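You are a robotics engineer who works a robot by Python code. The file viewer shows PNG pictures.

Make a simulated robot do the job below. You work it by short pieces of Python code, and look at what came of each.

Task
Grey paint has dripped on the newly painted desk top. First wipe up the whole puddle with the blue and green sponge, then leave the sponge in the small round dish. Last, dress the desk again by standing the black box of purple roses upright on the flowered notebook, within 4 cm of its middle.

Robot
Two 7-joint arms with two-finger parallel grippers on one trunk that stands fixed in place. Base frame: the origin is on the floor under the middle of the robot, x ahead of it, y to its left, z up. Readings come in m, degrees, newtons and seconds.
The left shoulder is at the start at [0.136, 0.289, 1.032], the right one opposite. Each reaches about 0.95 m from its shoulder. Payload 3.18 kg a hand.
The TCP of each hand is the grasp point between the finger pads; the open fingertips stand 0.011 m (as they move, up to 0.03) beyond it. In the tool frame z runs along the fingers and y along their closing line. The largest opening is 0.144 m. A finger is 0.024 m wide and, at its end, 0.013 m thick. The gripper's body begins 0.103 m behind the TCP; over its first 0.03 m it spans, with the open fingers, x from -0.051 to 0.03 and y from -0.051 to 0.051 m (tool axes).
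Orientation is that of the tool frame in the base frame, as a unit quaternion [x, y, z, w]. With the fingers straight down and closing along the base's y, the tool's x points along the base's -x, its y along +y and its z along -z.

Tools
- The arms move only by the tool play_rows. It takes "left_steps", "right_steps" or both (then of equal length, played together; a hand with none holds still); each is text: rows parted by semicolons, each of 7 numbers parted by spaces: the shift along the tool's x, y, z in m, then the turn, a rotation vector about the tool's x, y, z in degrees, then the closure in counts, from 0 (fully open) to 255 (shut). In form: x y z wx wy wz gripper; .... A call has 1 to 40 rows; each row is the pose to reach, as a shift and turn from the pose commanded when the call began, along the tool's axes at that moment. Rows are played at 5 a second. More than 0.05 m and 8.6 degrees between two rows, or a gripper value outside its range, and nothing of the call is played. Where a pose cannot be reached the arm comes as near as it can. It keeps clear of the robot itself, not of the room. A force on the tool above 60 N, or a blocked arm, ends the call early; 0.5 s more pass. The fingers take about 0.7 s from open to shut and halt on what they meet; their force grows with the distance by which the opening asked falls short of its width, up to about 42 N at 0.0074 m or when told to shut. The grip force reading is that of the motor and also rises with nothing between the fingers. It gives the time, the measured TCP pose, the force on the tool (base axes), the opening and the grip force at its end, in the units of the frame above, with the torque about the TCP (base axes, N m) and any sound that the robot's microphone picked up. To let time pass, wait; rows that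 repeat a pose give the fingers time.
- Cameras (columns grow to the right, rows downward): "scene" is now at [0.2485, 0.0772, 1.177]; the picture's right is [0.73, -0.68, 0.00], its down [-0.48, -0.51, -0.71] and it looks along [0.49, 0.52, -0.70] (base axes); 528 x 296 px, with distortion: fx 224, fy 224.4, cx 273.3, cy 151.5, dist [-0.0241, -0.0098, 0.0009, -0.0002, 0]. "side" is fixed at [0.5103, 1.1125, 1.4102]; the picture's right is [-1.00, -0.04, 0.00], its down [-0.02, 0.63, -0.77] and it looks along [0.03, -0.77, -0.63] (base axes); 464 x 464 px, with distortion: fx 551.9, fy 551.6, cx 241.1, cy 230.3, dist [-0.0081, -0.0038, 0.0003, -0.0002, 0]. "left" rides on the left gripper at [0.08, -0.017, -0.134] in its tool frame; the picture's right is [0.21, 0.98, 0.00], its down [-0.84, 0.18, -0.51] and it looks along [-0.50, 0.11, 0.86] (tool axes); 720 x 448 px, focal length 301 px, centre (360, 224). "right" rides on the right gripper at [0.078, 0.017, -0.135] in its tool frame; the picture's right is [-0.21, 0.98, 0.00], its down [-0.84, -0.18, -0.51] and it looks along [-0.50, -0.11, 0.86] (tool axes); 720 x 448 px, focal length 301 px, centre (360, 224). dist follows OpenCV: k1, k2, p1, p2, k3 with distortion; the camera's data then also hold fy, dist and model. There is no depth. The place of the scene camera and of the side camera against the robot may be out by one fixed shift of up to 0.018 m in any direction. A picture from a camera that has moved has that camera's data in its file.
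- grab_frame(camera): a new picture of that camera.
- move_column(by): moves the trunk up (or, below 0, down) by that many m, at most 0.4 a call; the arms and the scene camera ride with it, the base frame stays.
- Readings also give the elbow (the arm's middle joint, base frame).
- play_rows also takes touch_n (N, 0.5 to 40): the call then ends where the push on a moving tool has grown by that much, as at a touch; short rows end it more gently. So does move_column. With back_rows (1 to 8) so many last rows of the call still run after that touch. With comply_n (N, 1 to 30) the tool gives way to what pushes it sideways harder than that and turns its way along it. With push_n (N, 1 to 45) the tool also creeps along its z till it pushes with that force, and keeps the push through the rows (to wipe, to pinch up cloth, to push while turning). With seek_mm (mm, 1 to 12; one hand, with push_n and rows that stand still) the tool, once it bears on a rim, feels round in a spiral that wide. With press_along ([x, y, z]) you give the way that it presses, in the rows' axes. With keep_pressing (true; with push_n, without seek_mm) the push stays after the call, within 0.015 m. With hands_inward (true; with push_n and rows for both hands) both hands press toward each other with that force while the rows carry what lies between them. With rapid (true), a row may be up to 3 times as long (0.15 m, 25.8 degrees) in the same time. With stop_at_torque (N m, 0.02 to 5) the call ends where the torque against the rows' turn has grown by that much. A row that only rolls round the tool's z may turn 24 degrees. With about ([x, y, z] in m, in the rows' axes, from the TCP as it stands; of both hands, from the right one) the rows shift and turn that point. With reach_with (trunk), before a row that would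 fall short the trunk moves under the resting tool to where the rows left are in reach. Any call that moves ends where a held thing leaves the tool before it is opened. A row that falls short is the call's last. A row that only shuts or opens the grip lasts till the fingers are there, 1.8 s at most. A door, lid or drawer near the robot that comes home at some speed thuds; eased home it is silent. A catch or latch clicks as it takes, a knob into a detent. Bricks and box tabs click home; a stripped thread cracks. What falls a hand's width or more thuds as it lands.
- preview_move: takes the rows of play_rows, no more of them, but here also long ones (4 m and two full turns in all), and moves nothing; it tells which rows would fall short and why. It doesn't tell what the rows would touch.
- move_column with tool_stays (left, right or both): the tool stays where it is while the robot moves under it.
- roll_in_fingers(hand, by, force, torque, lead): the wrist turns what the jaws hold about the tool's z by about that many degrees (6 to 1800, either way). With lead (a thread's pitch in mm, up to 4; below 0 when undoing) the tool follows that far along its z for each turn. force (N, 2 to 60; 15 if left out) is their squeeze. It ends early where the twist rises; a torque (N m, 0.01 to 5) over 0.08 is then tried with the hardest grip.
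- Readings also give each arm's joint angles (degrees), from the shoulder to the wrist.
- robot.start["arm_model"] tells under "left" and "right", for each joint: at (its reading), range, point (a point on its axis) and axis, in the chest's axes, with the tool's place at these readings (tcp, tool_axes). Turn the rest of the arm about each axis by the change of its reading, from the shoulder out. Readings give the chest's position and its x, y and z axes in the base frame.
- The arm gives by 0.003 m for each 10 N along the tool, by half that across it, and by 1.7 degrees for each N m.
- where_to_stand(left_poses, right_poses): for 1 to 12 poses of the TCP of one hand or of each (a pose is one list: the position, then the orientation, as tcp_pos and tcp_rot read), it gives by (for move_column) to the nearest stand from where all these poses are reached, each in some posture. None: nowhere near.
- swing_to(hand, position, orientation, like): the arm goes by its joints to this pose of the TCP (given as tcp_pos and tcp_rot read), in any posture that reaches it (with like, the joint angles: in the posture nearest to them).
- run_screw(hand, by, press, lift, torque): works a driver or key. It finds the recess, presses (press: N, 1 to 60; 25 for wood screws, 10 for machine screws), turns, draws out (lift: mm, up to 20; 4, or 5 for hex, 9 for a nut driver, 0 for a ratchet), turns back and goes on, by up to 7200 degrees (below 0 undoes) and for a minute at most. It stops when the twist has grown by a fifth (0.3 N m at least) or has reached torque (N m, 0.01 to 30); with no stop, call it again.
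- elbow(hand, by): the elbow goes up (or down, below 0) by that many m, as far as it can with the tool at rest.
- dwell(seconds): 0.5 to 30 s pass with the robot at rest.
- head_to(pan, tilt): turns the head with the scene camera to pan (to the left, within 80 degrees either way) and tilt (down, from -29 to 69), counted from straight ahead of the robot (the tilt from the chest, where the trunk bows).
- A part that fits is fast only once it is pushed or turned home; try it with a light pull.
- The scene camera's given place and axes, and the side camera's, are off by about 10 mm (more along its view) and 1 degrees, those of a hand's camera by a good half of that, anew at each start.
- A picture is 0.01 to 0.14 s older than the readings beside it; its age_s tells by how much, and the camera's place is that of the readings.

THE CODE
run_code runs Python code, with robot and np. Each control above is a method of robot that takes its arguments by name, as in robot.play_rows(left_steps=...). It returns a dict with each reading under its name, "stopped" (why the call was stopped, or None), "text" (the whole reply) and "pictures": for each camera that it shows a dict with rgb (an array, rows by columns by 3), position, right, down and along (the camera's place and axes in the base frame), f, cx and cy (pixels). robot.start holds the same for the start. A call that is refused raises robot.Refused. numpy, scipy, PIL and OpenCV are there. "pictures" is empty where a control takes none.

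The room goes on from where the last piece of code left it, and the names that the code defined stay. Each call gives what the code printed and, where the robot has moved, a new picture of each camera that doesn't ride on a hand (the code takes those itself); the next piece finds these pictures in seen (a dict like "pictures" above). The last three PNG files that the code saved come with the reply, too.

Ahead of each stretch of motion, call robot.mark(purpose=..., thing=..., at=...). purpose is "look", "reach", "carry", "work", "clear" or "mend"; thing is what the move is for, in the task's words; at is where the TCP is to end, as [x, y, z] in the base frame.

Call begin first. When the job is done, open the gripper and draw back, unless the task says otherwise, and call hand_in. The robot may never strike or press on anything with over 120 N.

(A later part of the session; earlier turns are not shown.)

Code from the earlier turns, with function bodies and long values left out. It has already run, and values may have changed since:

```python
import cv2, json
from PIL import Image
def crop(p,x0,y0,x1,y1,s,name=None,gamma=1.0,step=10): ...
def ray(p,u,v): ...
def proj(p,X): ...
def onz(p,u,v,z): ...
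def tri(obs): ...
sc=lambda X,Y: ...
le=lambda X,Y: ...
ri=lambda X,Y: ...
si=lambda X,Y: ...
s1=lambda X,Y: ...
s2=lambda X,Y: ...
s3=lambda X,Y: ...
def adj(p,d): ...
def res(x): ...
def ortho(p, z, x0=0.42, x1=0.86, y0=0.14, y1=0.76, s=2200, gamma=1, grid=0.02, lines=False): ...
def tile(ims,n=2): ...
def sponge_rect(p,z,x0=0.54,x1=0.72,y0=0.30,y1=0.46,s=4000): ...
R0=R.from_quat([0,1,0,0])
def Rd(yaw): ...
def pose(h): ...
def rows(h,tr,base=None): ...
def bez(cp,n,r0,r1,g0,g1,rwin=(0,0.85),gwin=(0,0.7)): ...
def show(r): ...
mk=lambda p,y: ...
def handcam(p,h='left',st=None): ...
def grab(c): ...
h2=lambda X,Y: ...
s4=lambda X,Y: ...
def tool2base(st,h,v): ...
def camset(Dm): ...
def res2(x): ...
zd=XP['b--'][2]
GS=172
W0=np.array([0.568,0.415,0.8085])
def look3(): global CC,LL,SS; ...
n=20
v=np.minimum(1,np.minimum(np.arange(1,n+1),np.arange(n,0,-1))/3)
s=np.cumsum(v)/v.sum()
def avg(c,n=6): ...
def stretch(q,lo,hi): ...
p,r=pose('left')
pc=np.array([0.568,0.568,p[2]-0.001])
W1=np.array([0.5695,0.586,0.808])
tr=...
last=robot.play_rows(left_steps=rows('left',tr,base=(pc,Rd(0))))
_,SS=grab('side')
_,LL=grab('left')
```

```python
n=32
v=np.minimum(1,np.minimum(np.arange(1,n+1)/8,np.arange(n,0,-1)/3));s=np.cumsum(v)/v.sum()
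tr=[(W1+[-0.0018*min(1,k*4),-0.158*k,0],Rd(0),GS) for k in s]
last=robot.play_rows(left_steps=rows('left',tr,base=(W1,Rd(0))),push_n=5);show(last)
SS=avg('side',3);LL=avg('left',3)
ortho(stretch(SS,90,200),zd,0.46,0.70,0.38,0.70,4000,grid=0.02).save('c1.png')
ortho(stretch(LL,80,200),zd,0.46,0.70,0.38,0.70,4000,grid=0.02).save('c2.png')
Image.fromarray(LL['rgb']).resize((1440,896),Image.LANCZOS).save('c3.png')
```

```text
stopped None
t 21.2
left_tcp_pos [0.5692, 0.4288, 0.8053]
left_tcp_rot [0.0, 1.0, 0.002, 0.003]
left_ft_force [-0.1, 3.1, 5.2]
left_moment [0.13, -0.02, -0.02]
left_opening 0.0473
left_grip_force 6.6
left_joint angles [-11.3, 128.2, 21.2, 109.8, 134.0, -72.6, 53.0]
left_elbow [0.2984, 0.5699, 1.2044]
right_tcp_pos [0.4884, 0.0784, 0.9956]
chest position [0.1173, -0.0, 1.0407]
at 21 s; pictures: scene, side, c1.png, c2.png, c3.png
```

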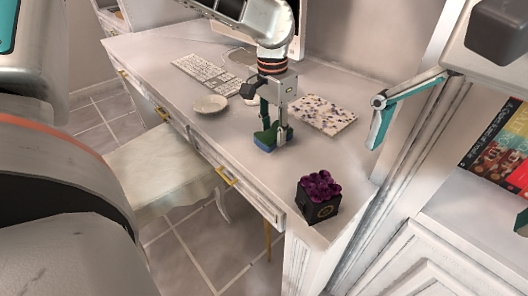

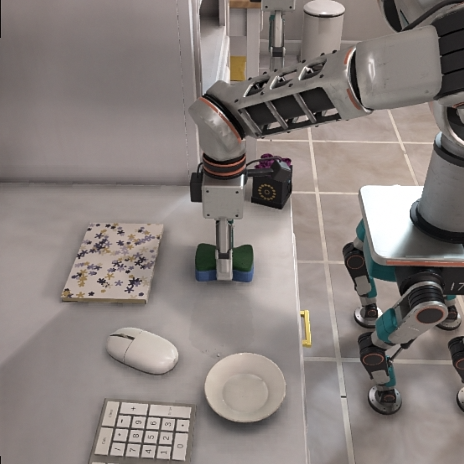

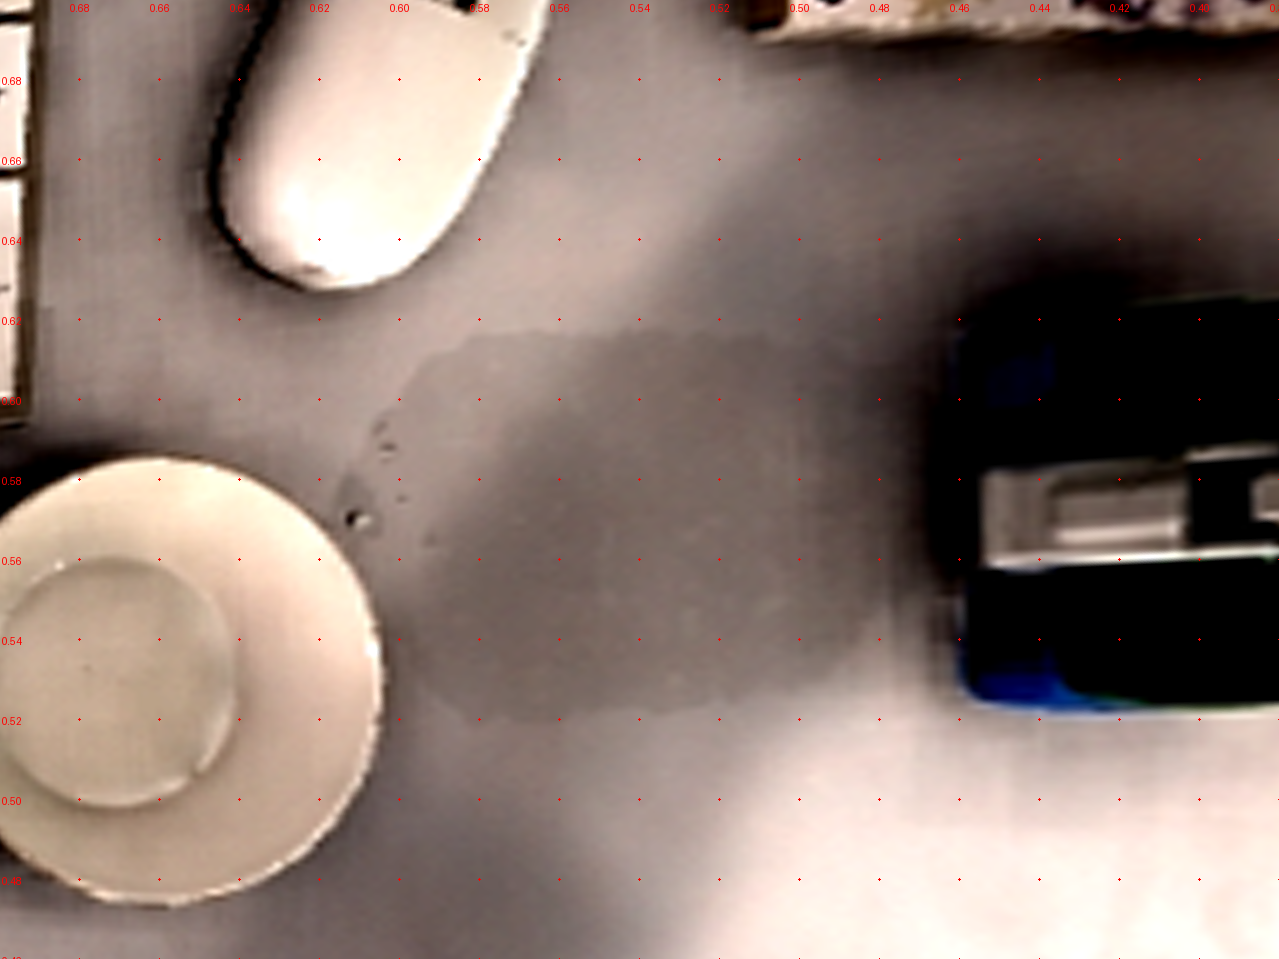

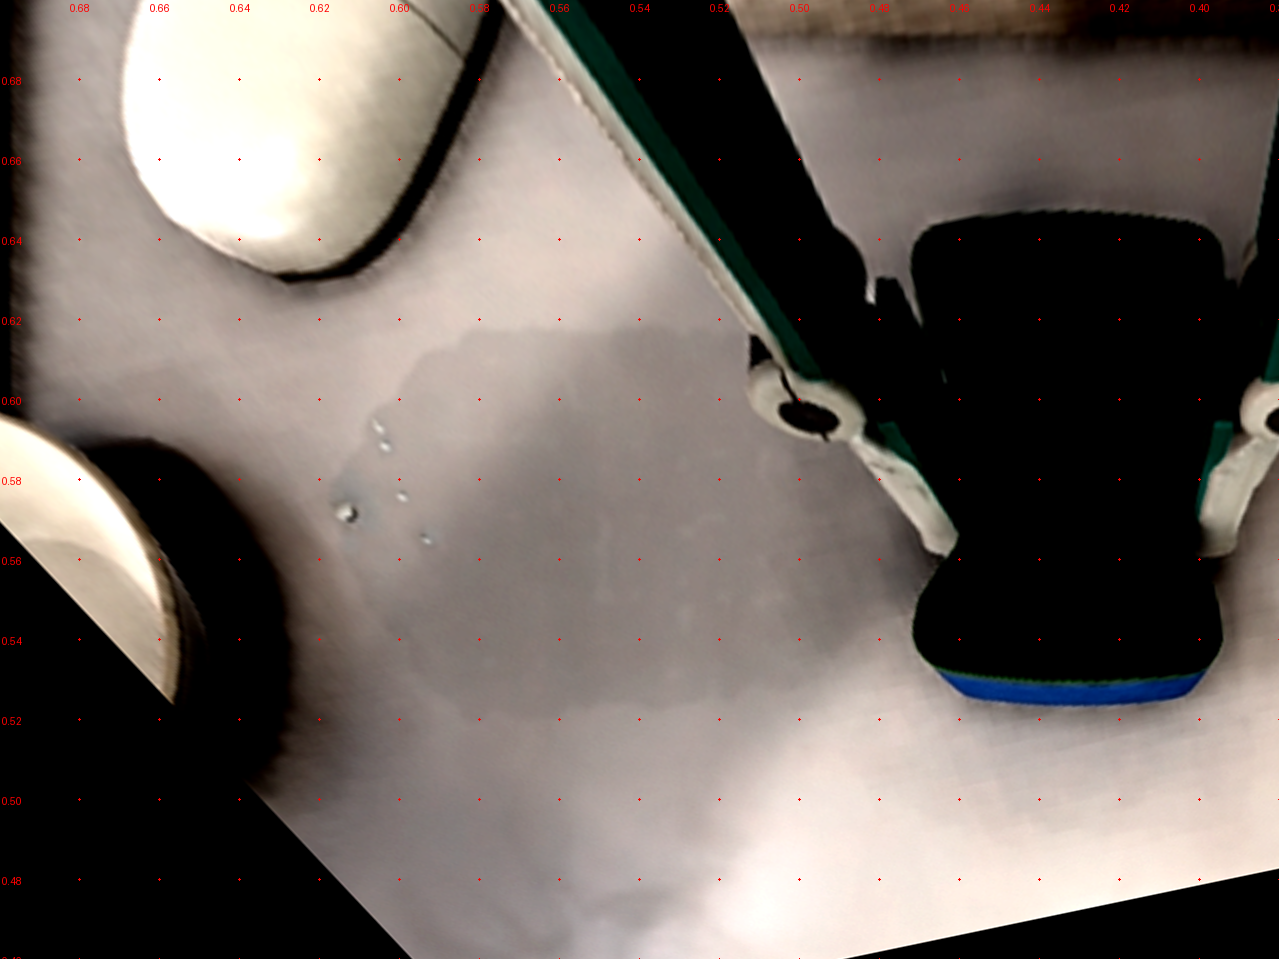

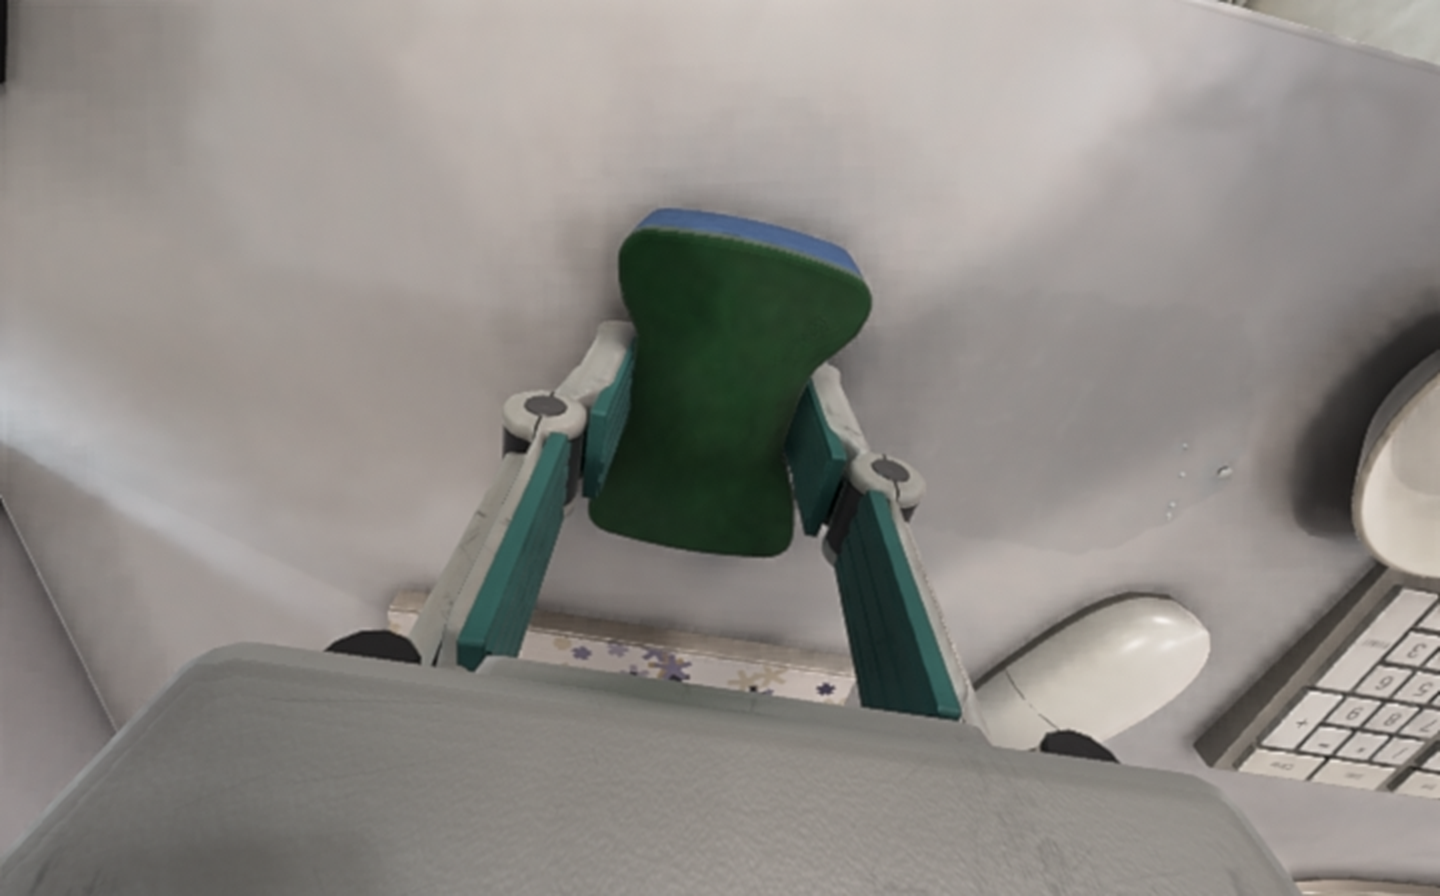

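```python
drops=np.array([[0.572,0.616],[0.594,0.606],[0.588,0.604],[0.576,0.599],[0.565,0.593],[0.582,0.612],[0.564,0.613]])
def sdf_rr(P2,c,yaw,a,b,rc):
    t=np.radians(yaw);M=np.array([[np.cos(t),np.sin(t)],[-np.sin(t),np.cos(t)]])
    q=np.abs((np.atleast_2d(P2)-c)@M.T)-[a-rc,b-rc]
    return np.linalg.norm(np.maximum(q,0),axis=1)+np.minimum(q.max(1),0)-rc
mouse=np.array([[0.656,0.621],[0.68,0.610],[0.705,0.598]])
def clear(c,yaw):
    d=min(sdf_rr([0.531,0.678],c,yaw,.048,.032,.008)[0],sdf_rr([0.531,0.678],c,yaw,.012,.040,.001)[0])-0.054
    m=min(sdf_rr(mouse,c,yaw,.048,.032,.008).min(),sdf_rr(mouse,c,yaw,.012,.040,.001).min())-0.029
    return d,m
for yaw in range(0,91,10):
    best=None
    for x in np.arange(0.55,0.6,0.001):
        for y in np.arange(0.56,0.62,0.001):
            c=np.array([x,y]);cl=min(clear(c,yaw));cv=-sdf_rr(drops,c,yaw,.046,.026,.008).max()
            sc_=min(cl,cv)
            if best is None or sc_>best[0]:best=(sc_,x,y,cl,cv)
    print(yaw,np.round(best,4))
CC=avg('scene',4);RR=avg('right',4)
ortho(stretch(CC,110,220),zd,0.46,0.70,0.34,0.66,4000,grid=0.02).save('c1.png')
ortho(stretch(RR,90,220),zd,0.46,0.70,0.30,0.52,4000,grid=0.02).save('c2.png')
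def hp(q,*a,s=4000):
    im=np.array(ortho(q,zd,*a,s,grid=10)).astype(np.float32).mean(2)
    d=np.log(cv2.GaussianBlur(im,(0,0),2)+1)-np.log(cv2.GaussianBlur(im,(0,0),25)+1)
    return Image.fromarray(np.clip(128+d*3000,0,255).astype(np.uint8))
hp(LL,0.46,0.70,0.38,0.70).save('c3.png')
```

```text
0 [0.001 0.572 0.591 0.001 0.001]
10 [0.0021 0.579  0.593  0.0022 0.0021]
20 [0.0022 0.581  0.594  0.0025 0.0022]
30 [0.003  0.558  0.583  0.0033 0.003 ]
40 [0.0046 0.561  0.583  0.0046 0.0049]
50 [0.0043 0.563  0.578  0.0047 0.0043]
60 [0.0044 0.567  0.575  0.0045 0.0044]
70 [0.0049 0.571  0.573  0.0049 0.0053]
80 [0.0054 0.578  0.574  0.0056 0.0054]
90 [0.006 0.583 0.576 0.006 0.006]
at 21 s; pictures: c1.png, c2.png, c3.png
```

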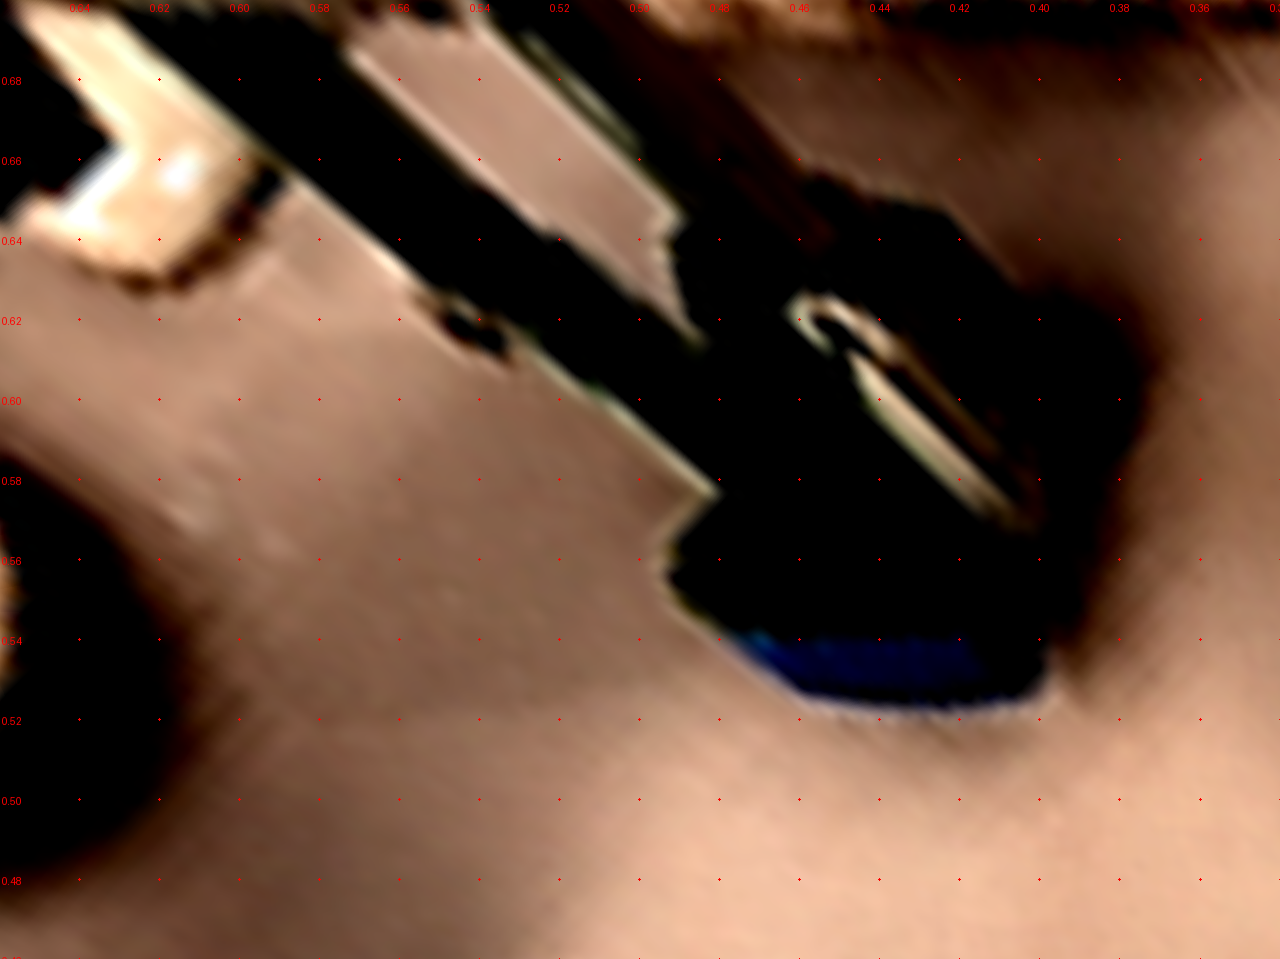

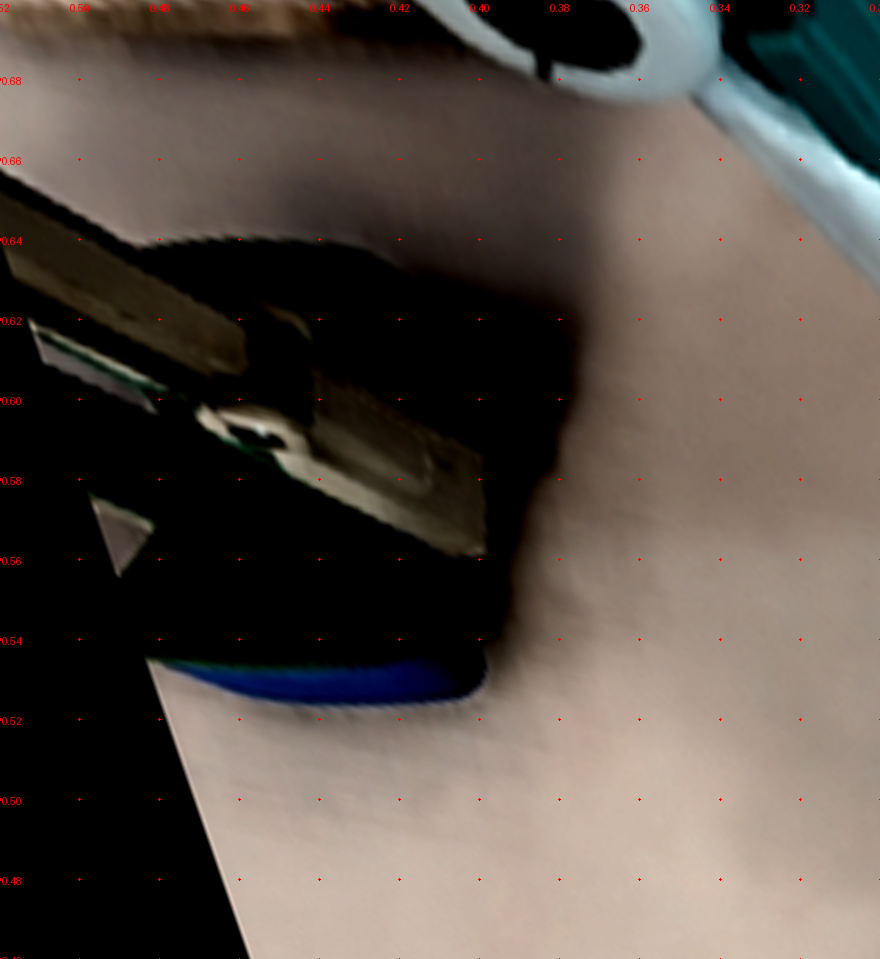

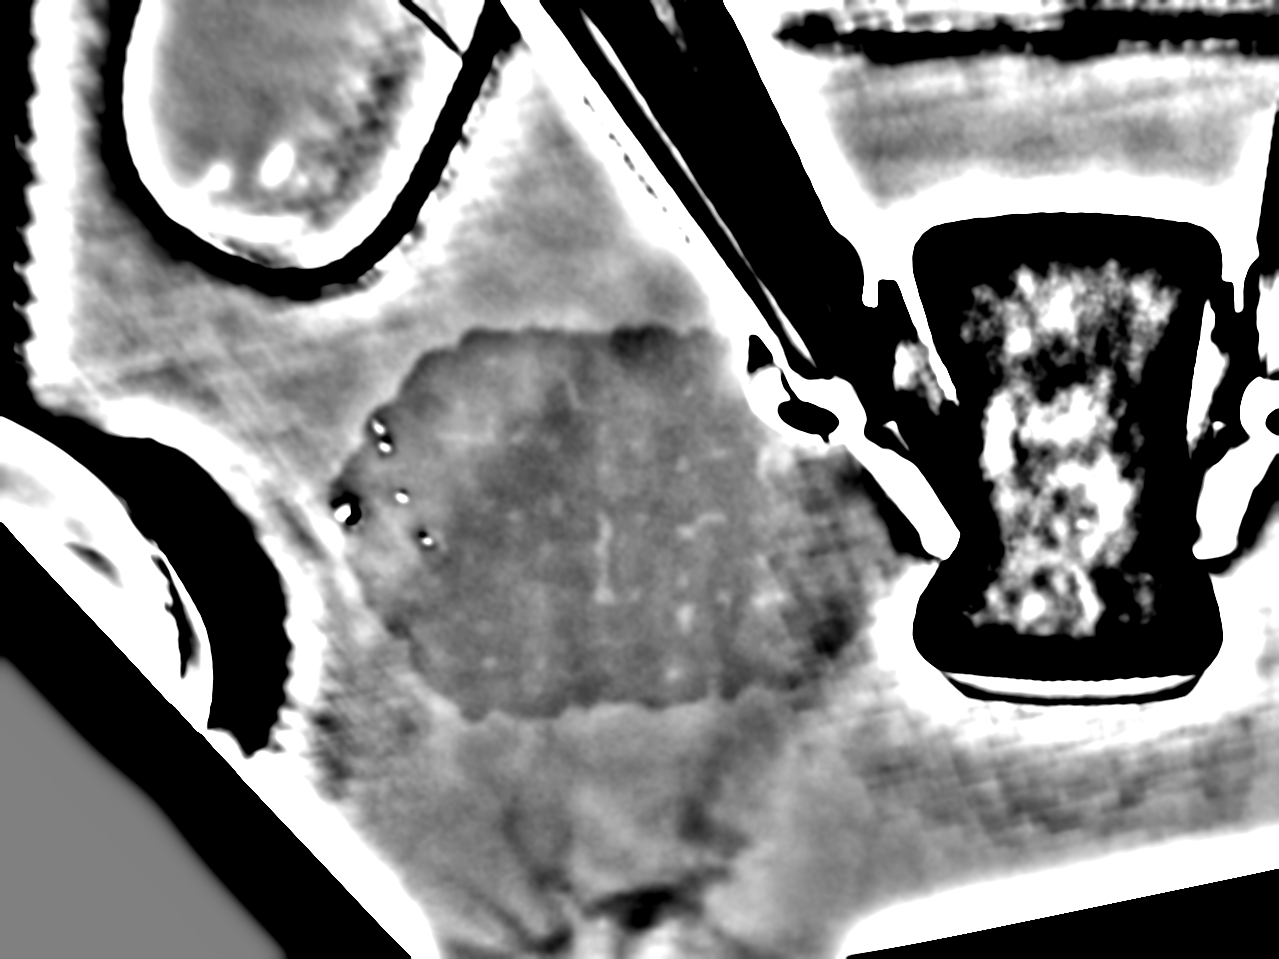

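```python
W2=np.array([0.5615,0.581,0.8065]);Y2=42
print(clear(W2[:2],Y2),-sdf_rr(drops,W2[:2],Y2,.046,.026,.008))
p,r=pose('left');pc=np.array([0.568,0.428,p[2]-0.001])
tr=bez([pc,pc+[0,0,0.035],W2+[0,-0.015,0.035],W2],11,Rd(0),Rd(Y2),GS,GS,rwin=(0.03,0.95))
rs=rows('left',tr,base=(pc,Rd(0)))
print([ (np.round(min(clear(t[0][:2],(t[1]*R0.inv()).as_euler('zyx',degrees=True)[0])),4),round(t[0][2],4)) for t in tr])
t_=robot.preview_move(left_steps=rs)['text'];print(t_)
if 'every row' in t_:
    robot.mark(purpose='work',thing='last drops of the grey paint',at=[0.5615,0.581,0.8065])
    last=robot.play_rows(left_steps=rs);show(last)
    SS=avg('side',2);LL=avg('left',3)
    ortho(stretch(SS,40,190),zd,0.48,0.68,0.50,0.70,5500,grid=0.01).save('c1.png')
    ortho(stretch(LL,80,200),zd,0.46,0.70,0.36,0.68,4000,grid=0.02).save('c2.png')
    Image.fromarray(LL['rgb']).resize((1440,896),Image.LANCZOS).save('c3.png')
```

```text
(np.float64(0.006530141935414027), np.float64(0.02077991704316799)) [0.007  0.0051 0.0109 0.0223 0.0194 0.01   0.0039]
[(np.float64(0.1362), np.float64(0.8077)), (np.float64(0.1303), np.float64(0.816)), (np.float64(0.1168), np.float64(0.8236)), (np.float64(0.0968), np.float64(0.8288)), (np.float64(0.0755), np.float64(0.8314)), (np.float64(0.0571), np.float64(0.8313)), (np.float64(0.0453), np.float64(0.8287)), (np.float64(0.0289), np.float64(0.8236)), (np.float64(0.0145), np.float64(0.8165)), (np.float64(0.0078), np.float64(0.8095)), (np.float64(0.0065), np.float64(0.8065))]
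every row is in reach
stopped None
t 23.9
left_tcp_pos [0.563, 0.579, 0.8072]
left_tcp_rot [-0.36, 0.933, -0.002, 0.003]
left_ft_force [-1.7, -2.1, 2.5]
left_moment [-0.06, 0.05, 0.01]
left_opening 0.0473
left_grip_force 7.1
left_joint angles [-2.0, 122.4, 3.9, 95.6, 140.1, -74.6, 70.7]
left_elbow [0.2512, 0.5947, 1.191]
right_tcp_pos [0.4886, 0.078, 0.9953]
chest position [0.1174, -0.0004, 1.0408]
at 24 s; pictures: scene, side, c1.png, c2.png, c3.png
```

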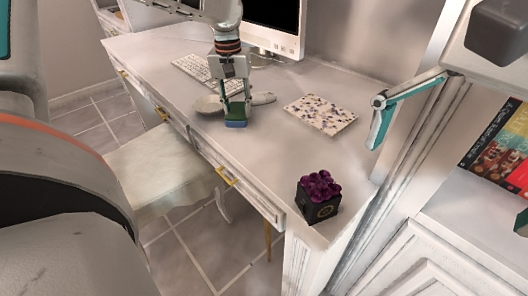

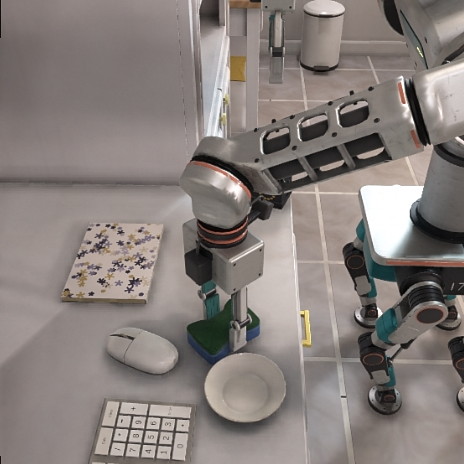

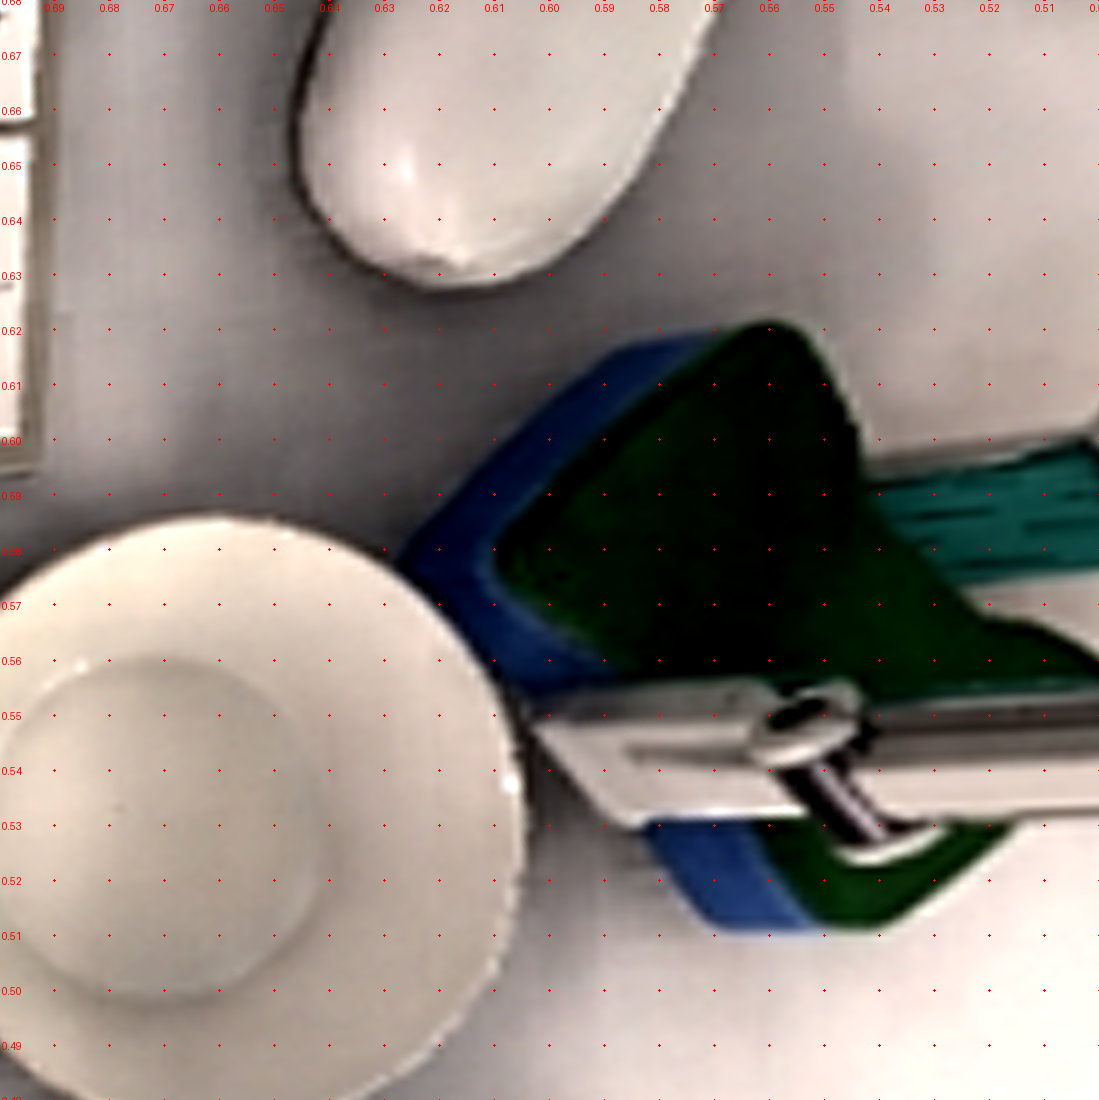

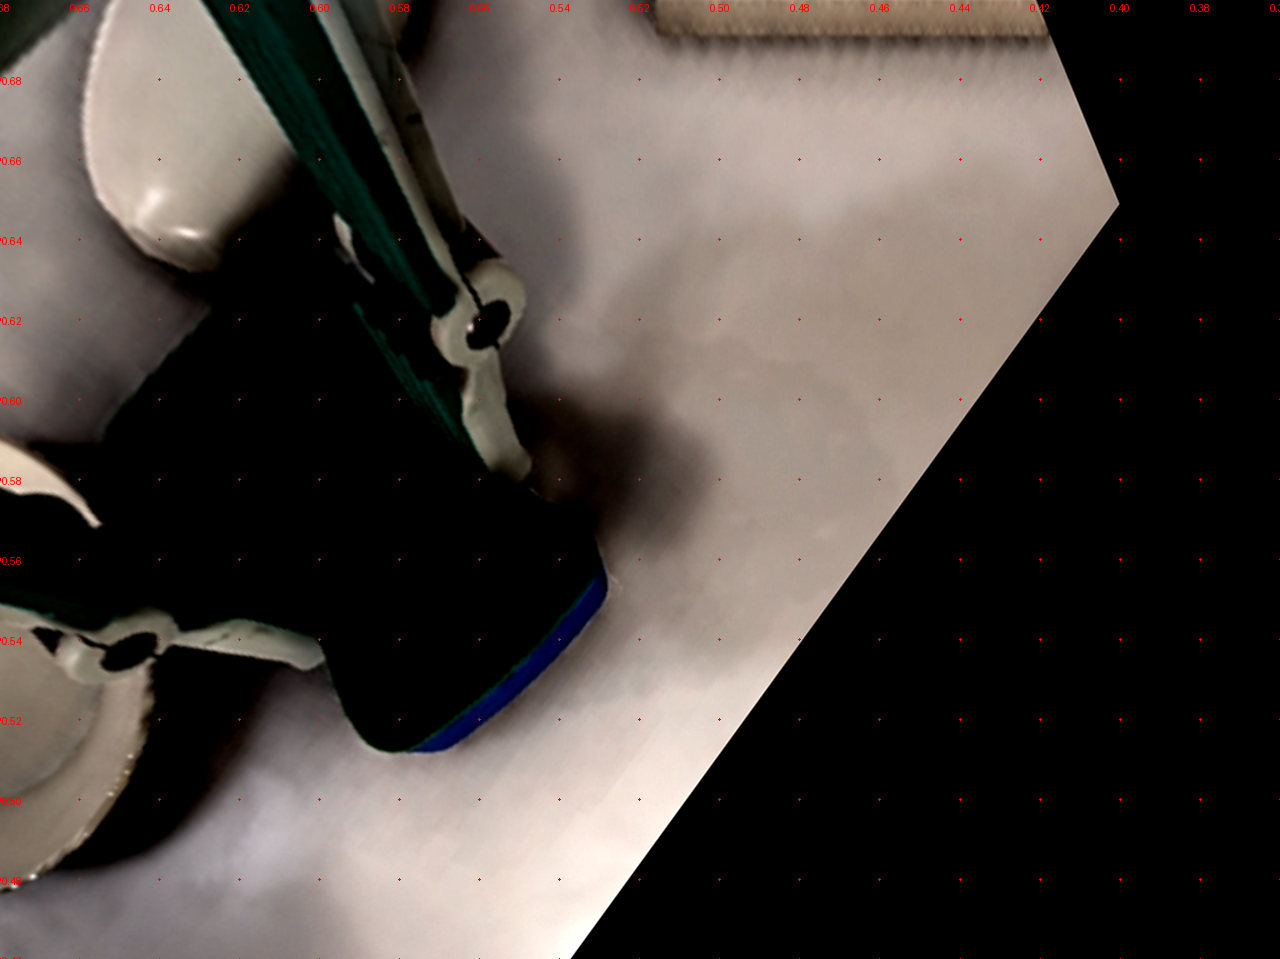

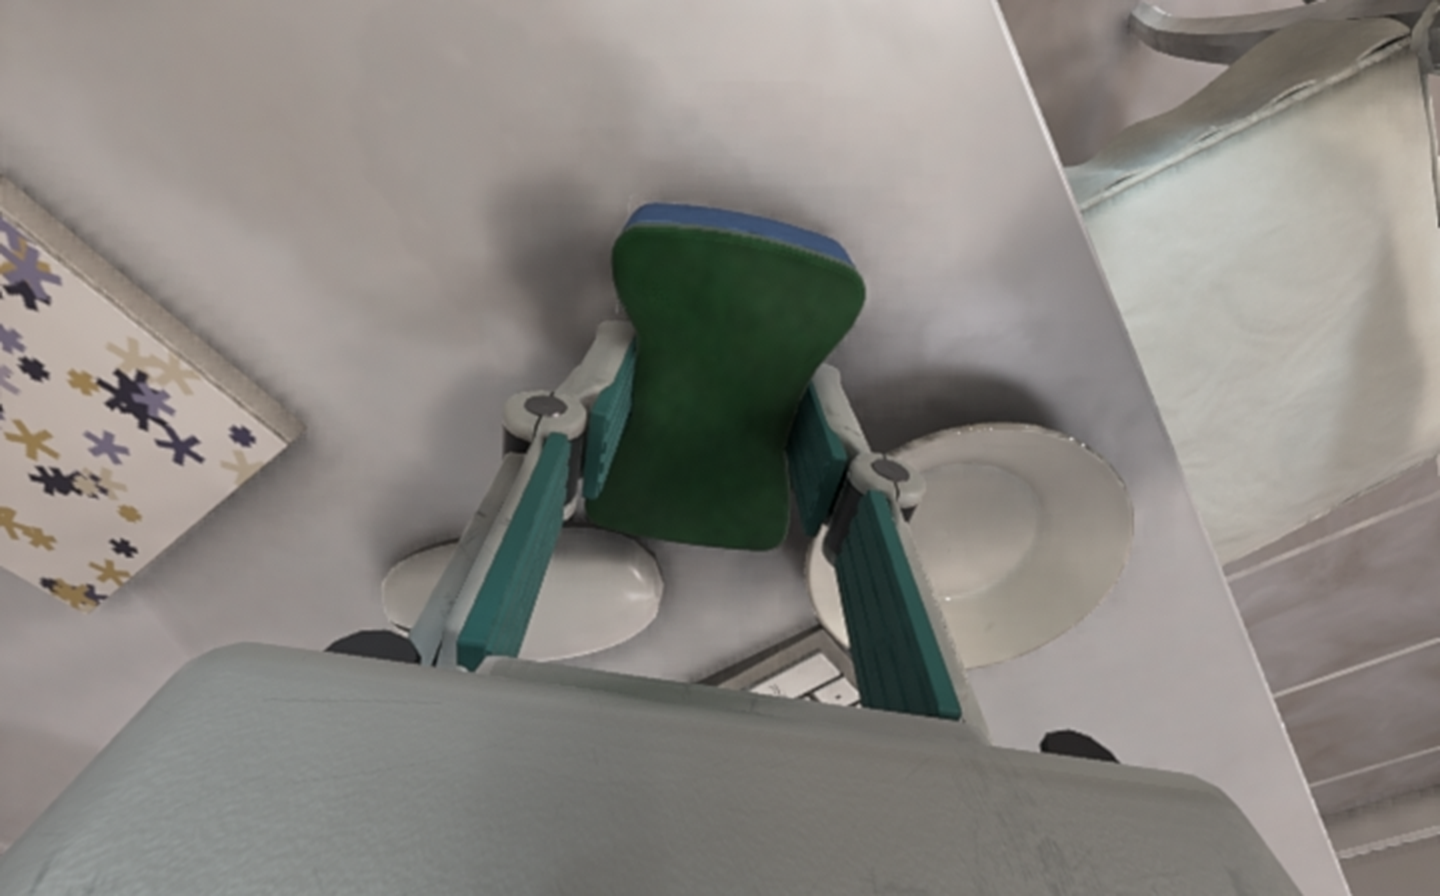

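```python
robot.mark(purpose='work',thing='last drops of the grey paint',at=[0.569,0.47,0.806])
n=22
v=np.minimum(1,np.minimum(np.arange(1,n+1)/9,np.arange(n,0,-1)/3));s=np.cumsum(v)/v.sum()
tr=[(W2+[0.0065*min(1,k*3),-0.111*k,0],Rd(Y2*(1-np.clip((k-0.1)/0.9,0,1))),GS) for k in s]
last=robot.play_rows(left_steps=rows('left',tr,base=(W2,Rd(Y2))),push_n=5);show(last)
SS=avg('side',3);LL=avg('left',3)
ortho(stretch(SS,90,200),zd,0.46,0.70,0.36,0.68,4000,grid=0.02).save('c1.png')
ortho(stretch(LL,80,200),zd,0.46,0.70,0.36,0.68,4000,grid=0.02).save('c2.png')
Image.fromarray(LL['rgb']).resize((1440,896),Image.LANCZOS).save('c3.png')
```

```text
stopped None
t 28.9
left_tcp_pos [0.5698, 0.4723, 0.806]
left_tcp_rot [-0.004, 1.0, 0.001, 0.004]
left_ft_force [-0.2, 2.6, 5.0]
left_moment [0.07, 0.01, 0.01]
left_opening 0.0473
left_grip_force 6.9
left_joint angles [-8.9, 124.8, 17.7, 106.3, 134.6, -74.7, 47.7]
left_elbow [0.2819, 0.5818, 1.1962]
right_tcp_pos [0.4885, 0.0783, 0.9956]
chest position [0.1174, -0.0001, 1.0407]
at 29 s; pictures: scene, side, c1.png, c2.png, c3.png
```

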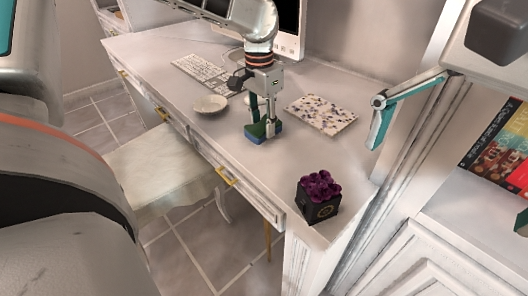

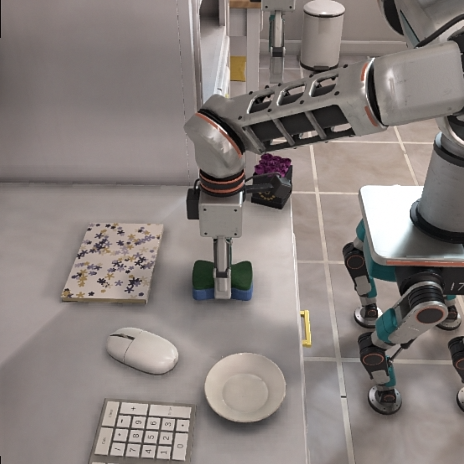

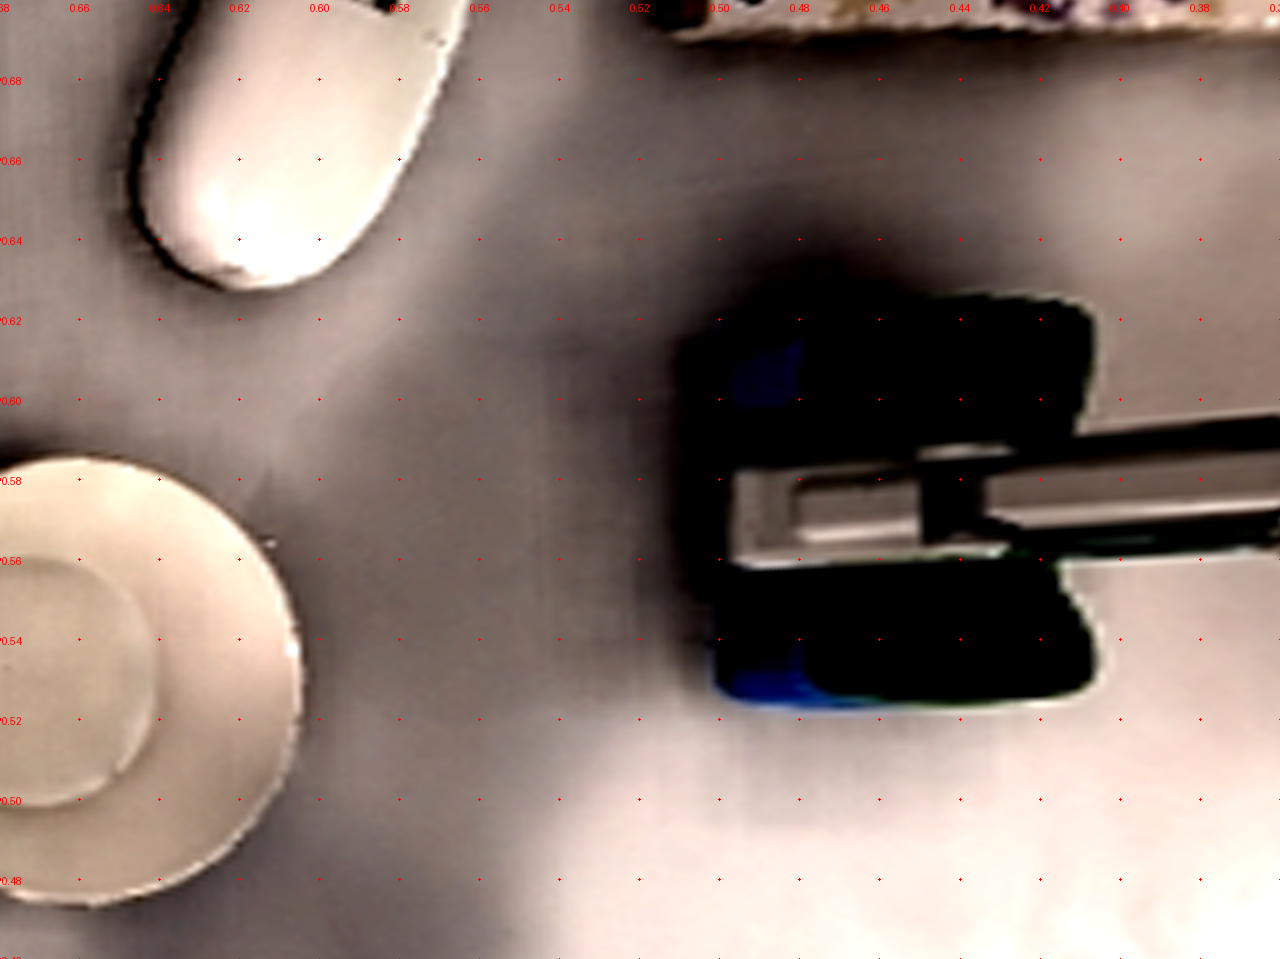

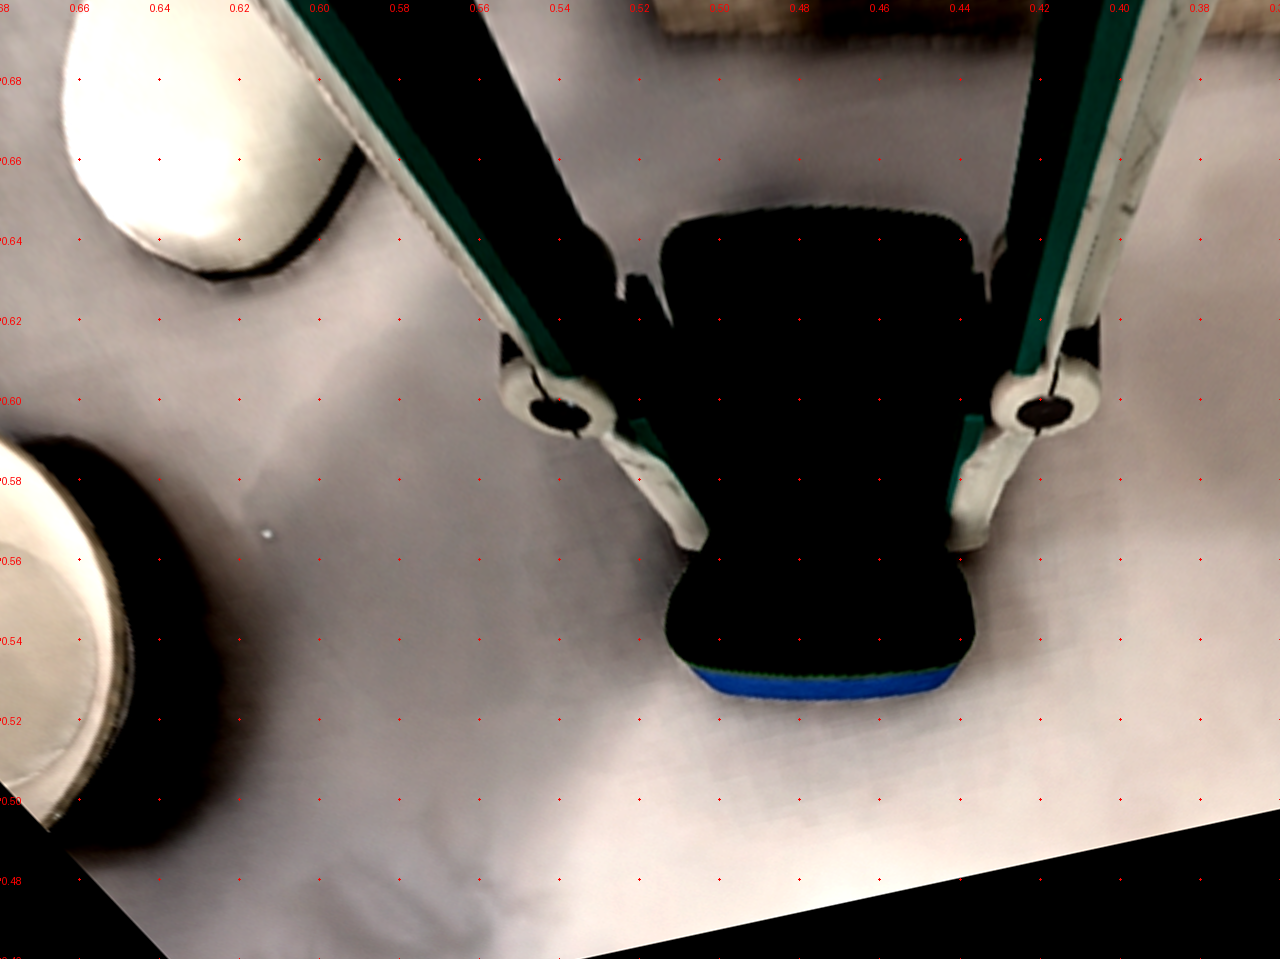

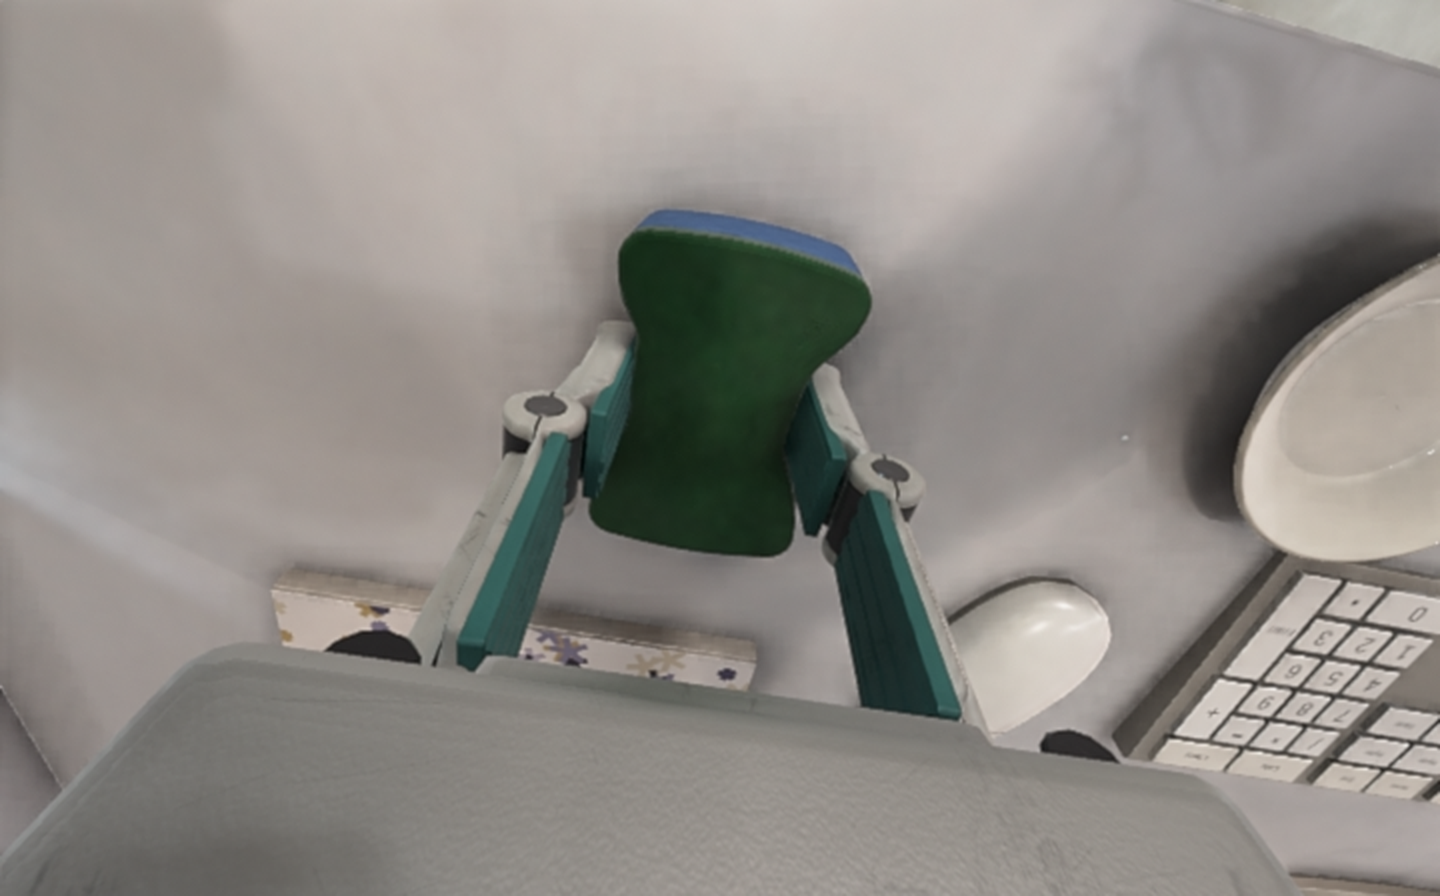

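```python
drop=np.array([[0.565,0.613]])
for yaw in range(-80,91,10):
    best=None
    for x in np.arange(0.53,0.61,0.001):
        for y in np.arange(0.56,0.62,0.001):
            c=np.array([x,y]);cl=min(clear(c,yaw))
            if cl<0.005: continue
            cv=-sdf_rr(drop,c,yaw,.046,.026,.008).max()
            if best is None or cv>best[0]:best=(cv,x,y,*clear(c,yaw))
    print(yaw,np.round(best,4))
for yaw in(-40,-60):
    long=[([0.58,0.58,0.83],Rd(yaw),GS),([0.58,0.583,0.806],Rd(yaw),GS),([0.531,0.678,0.85],Rd(-25),GS)]
    print(robot.preview_move(left_steps=rows('left',long))['text'])
```

```text
-80 [0.01   0.585  0.58   0.005  0.0117]
-70 [0.0117 0.572  0.579  0.0051 0.0243]
-60 [0.0123 0.577  0.581  0.005  0.0194]
-50 [0.0107 0.577  0.577  0.0052 0.0202]
-40 [0.0093 0.582  0.577  0.0052 0.0157]
-30 [0.0087 0.589  0.58   0.0053 0.008 ]
-20 [0.0005 0.584  0.579  0.0051 0.0052]
-10 [-0.0034  0.577   0.581   0.0053  0.0054]
0 [0.     0.572  0.587  0.005  0.0081]
10 [0.0001 0.578  0.589  0.0052 0.0054]
20 [0.0019 0.535  0.577  0.0056 0.0518]
30 [0.0076 0.541  0.578  0.0056 0.0441]
40 [0.0078 0.548  0.575  0.0051 0.036 ]
50 [0.0075 0.554  0.572  0.0052 0.03  ]
60 [0.0076 0.561  0.571  0.0051 0.0237]
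70 [0.0078 0.569  0.571  0.0058 0.0178]
80 [0.0083 0.575  0.573  0.0052 0.015 ]
90 [0.009  0.581  0.576  0.0052 0.0142]
every row is in reach
every row is in reach
at 29 s; pictures: scene, side
```

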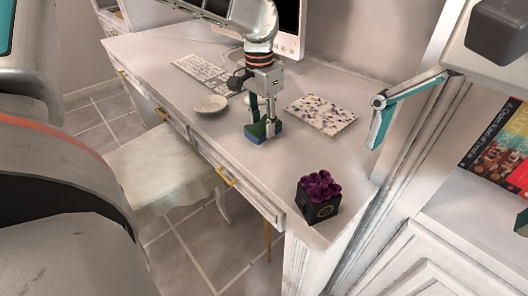

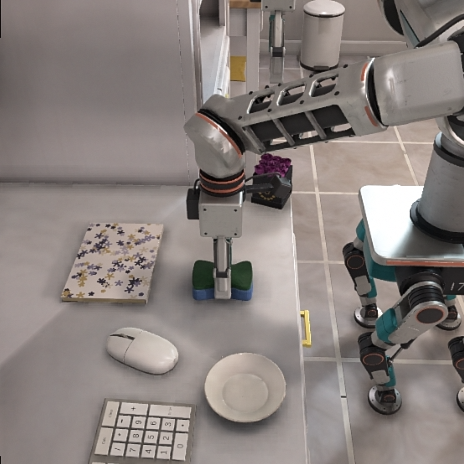

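```python
W3=np.array([0.585,0.5845,0.8065]);Y3=-60
p,r=pose('left');pc=np.array([0.568,0.470,p[2]-0.001])
tr=bez([pc,pc+[0,0,0.03],W3+[0,-0.012,0.032],W3],11,Rd(0),Rd(Y3),GS,GS,rwin=(0.0,0.97))
# even turning, under the row limit
ya=np.cumsum([3,6,7.5,7.5,7.5,7.5,7.5,6.5,5,2,0]);tr=[(t[0],Rd(-a),GS) for t,a in zip(tr,ya)]
print([(round(float(min(clear(t[0][:2],-a))),4),round(float(t[0][2]),4)) for t,a in zip(tr,ya)])
rs=rows('left',tr,base=(pc,Rd(0)))
t_=robot.preview_move(left_steps=rs)['text'];print(t_)
assert 'every row' in t_ and min(min(clear(t[0][:2],-a)) for t,a in zip(tr,ya))>0.005
W4=W3-0.048*np.array([0.866,0.5,0])
robot.mark(purpose='work',thing='last speck of the grey paint',at=W4.round(3).tolist())
last=robot.play_rows(left_steps=rs);show(last)
n=13
v=np.minimum(1,np.minimum(np.arange(1,n+1)/8,np.arange(n,0,-1)/2));s=np.cumsum(v)/v.sum()
tr=[(W3+(W4-W3)*k,Rd(Y3),GS) for k in s]
if last['stopped'] is None:
    last=robot.play_rows(left_steps=rows('left',tr,base=(W3,Rd(Y3))),push_n=5);show(last)
SS=avg('side',3);LL=avg('left',3)
ortho(stretch(SS,60,200),zd,0.46,0.70,0.42,0.74,4000,grid=0.02).save('c1.png')
ortho(stretch(LL,50,200),zd,0.46,0.70,0.42,0.74,4000,grid=0.02).save('c2.png')
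Image.fromarray(LL['rgb']).resize((1440,896),Image.LANCZOS).save('c3.png')
```

```text
[(0.1001, 0.8077), (0.0998, 0.8145), (0.0911, 0.8214), (0.0775, 0.8263), (0.0602, 0.8287), (0.0418, 0.8287), (0.0269, 0.8263), (0.0173, 0.8215), (0.0108, 0.815), (0.0069, 0.8089), (0.006, 0.8065)]
every row is in reach
stopped None
t 31.5
left_tcp_pos [0.585, 0.5832, 0.8077]
left_tcp_rot [0.5, 0.866, -0.001, 0.004]
left_ft_force [-1.0, -1.1, 3.6]
left_moment [-0.08, 0.06, 0.01]
left_opening 0.0473
left_grip_force 7.1
left_joint angles [-15.6, 112.3, 28.4, 90.5, 134.1, -90.4, -22.1]
left_elbow [0.259, 0.619, 1.1284]
right_tcp_pos [0.4886, 0.0782, 0.9954]
chest position [0.1174, -0.0003, 1.0408]
stopped None
t 34.7
left_tcp_pos [0.5452, 0.561, 0.8068]
left_tcp_rot [0.5, 0.866, 0.005, 0.006]
left_ft_force [2.5, 1.2, 4.0]
left_moment [0.02, -0.09, 0.03]
left_opening 0.0473
left_grip_force 6.6
left_joint angles [-6.1, 105.7, 24.0, 102.1, 129.6, -94.4, -13.2]
left_elbow [0.2148, 0.6338, 1.111]
right_tcp_pos [0.4887, 0.0783, 0.9954]
chest position [0.1175, -0.0001, 1.0407]
at 35 s; pictures: scene, side, c1.png, c2.png, c3.png
```

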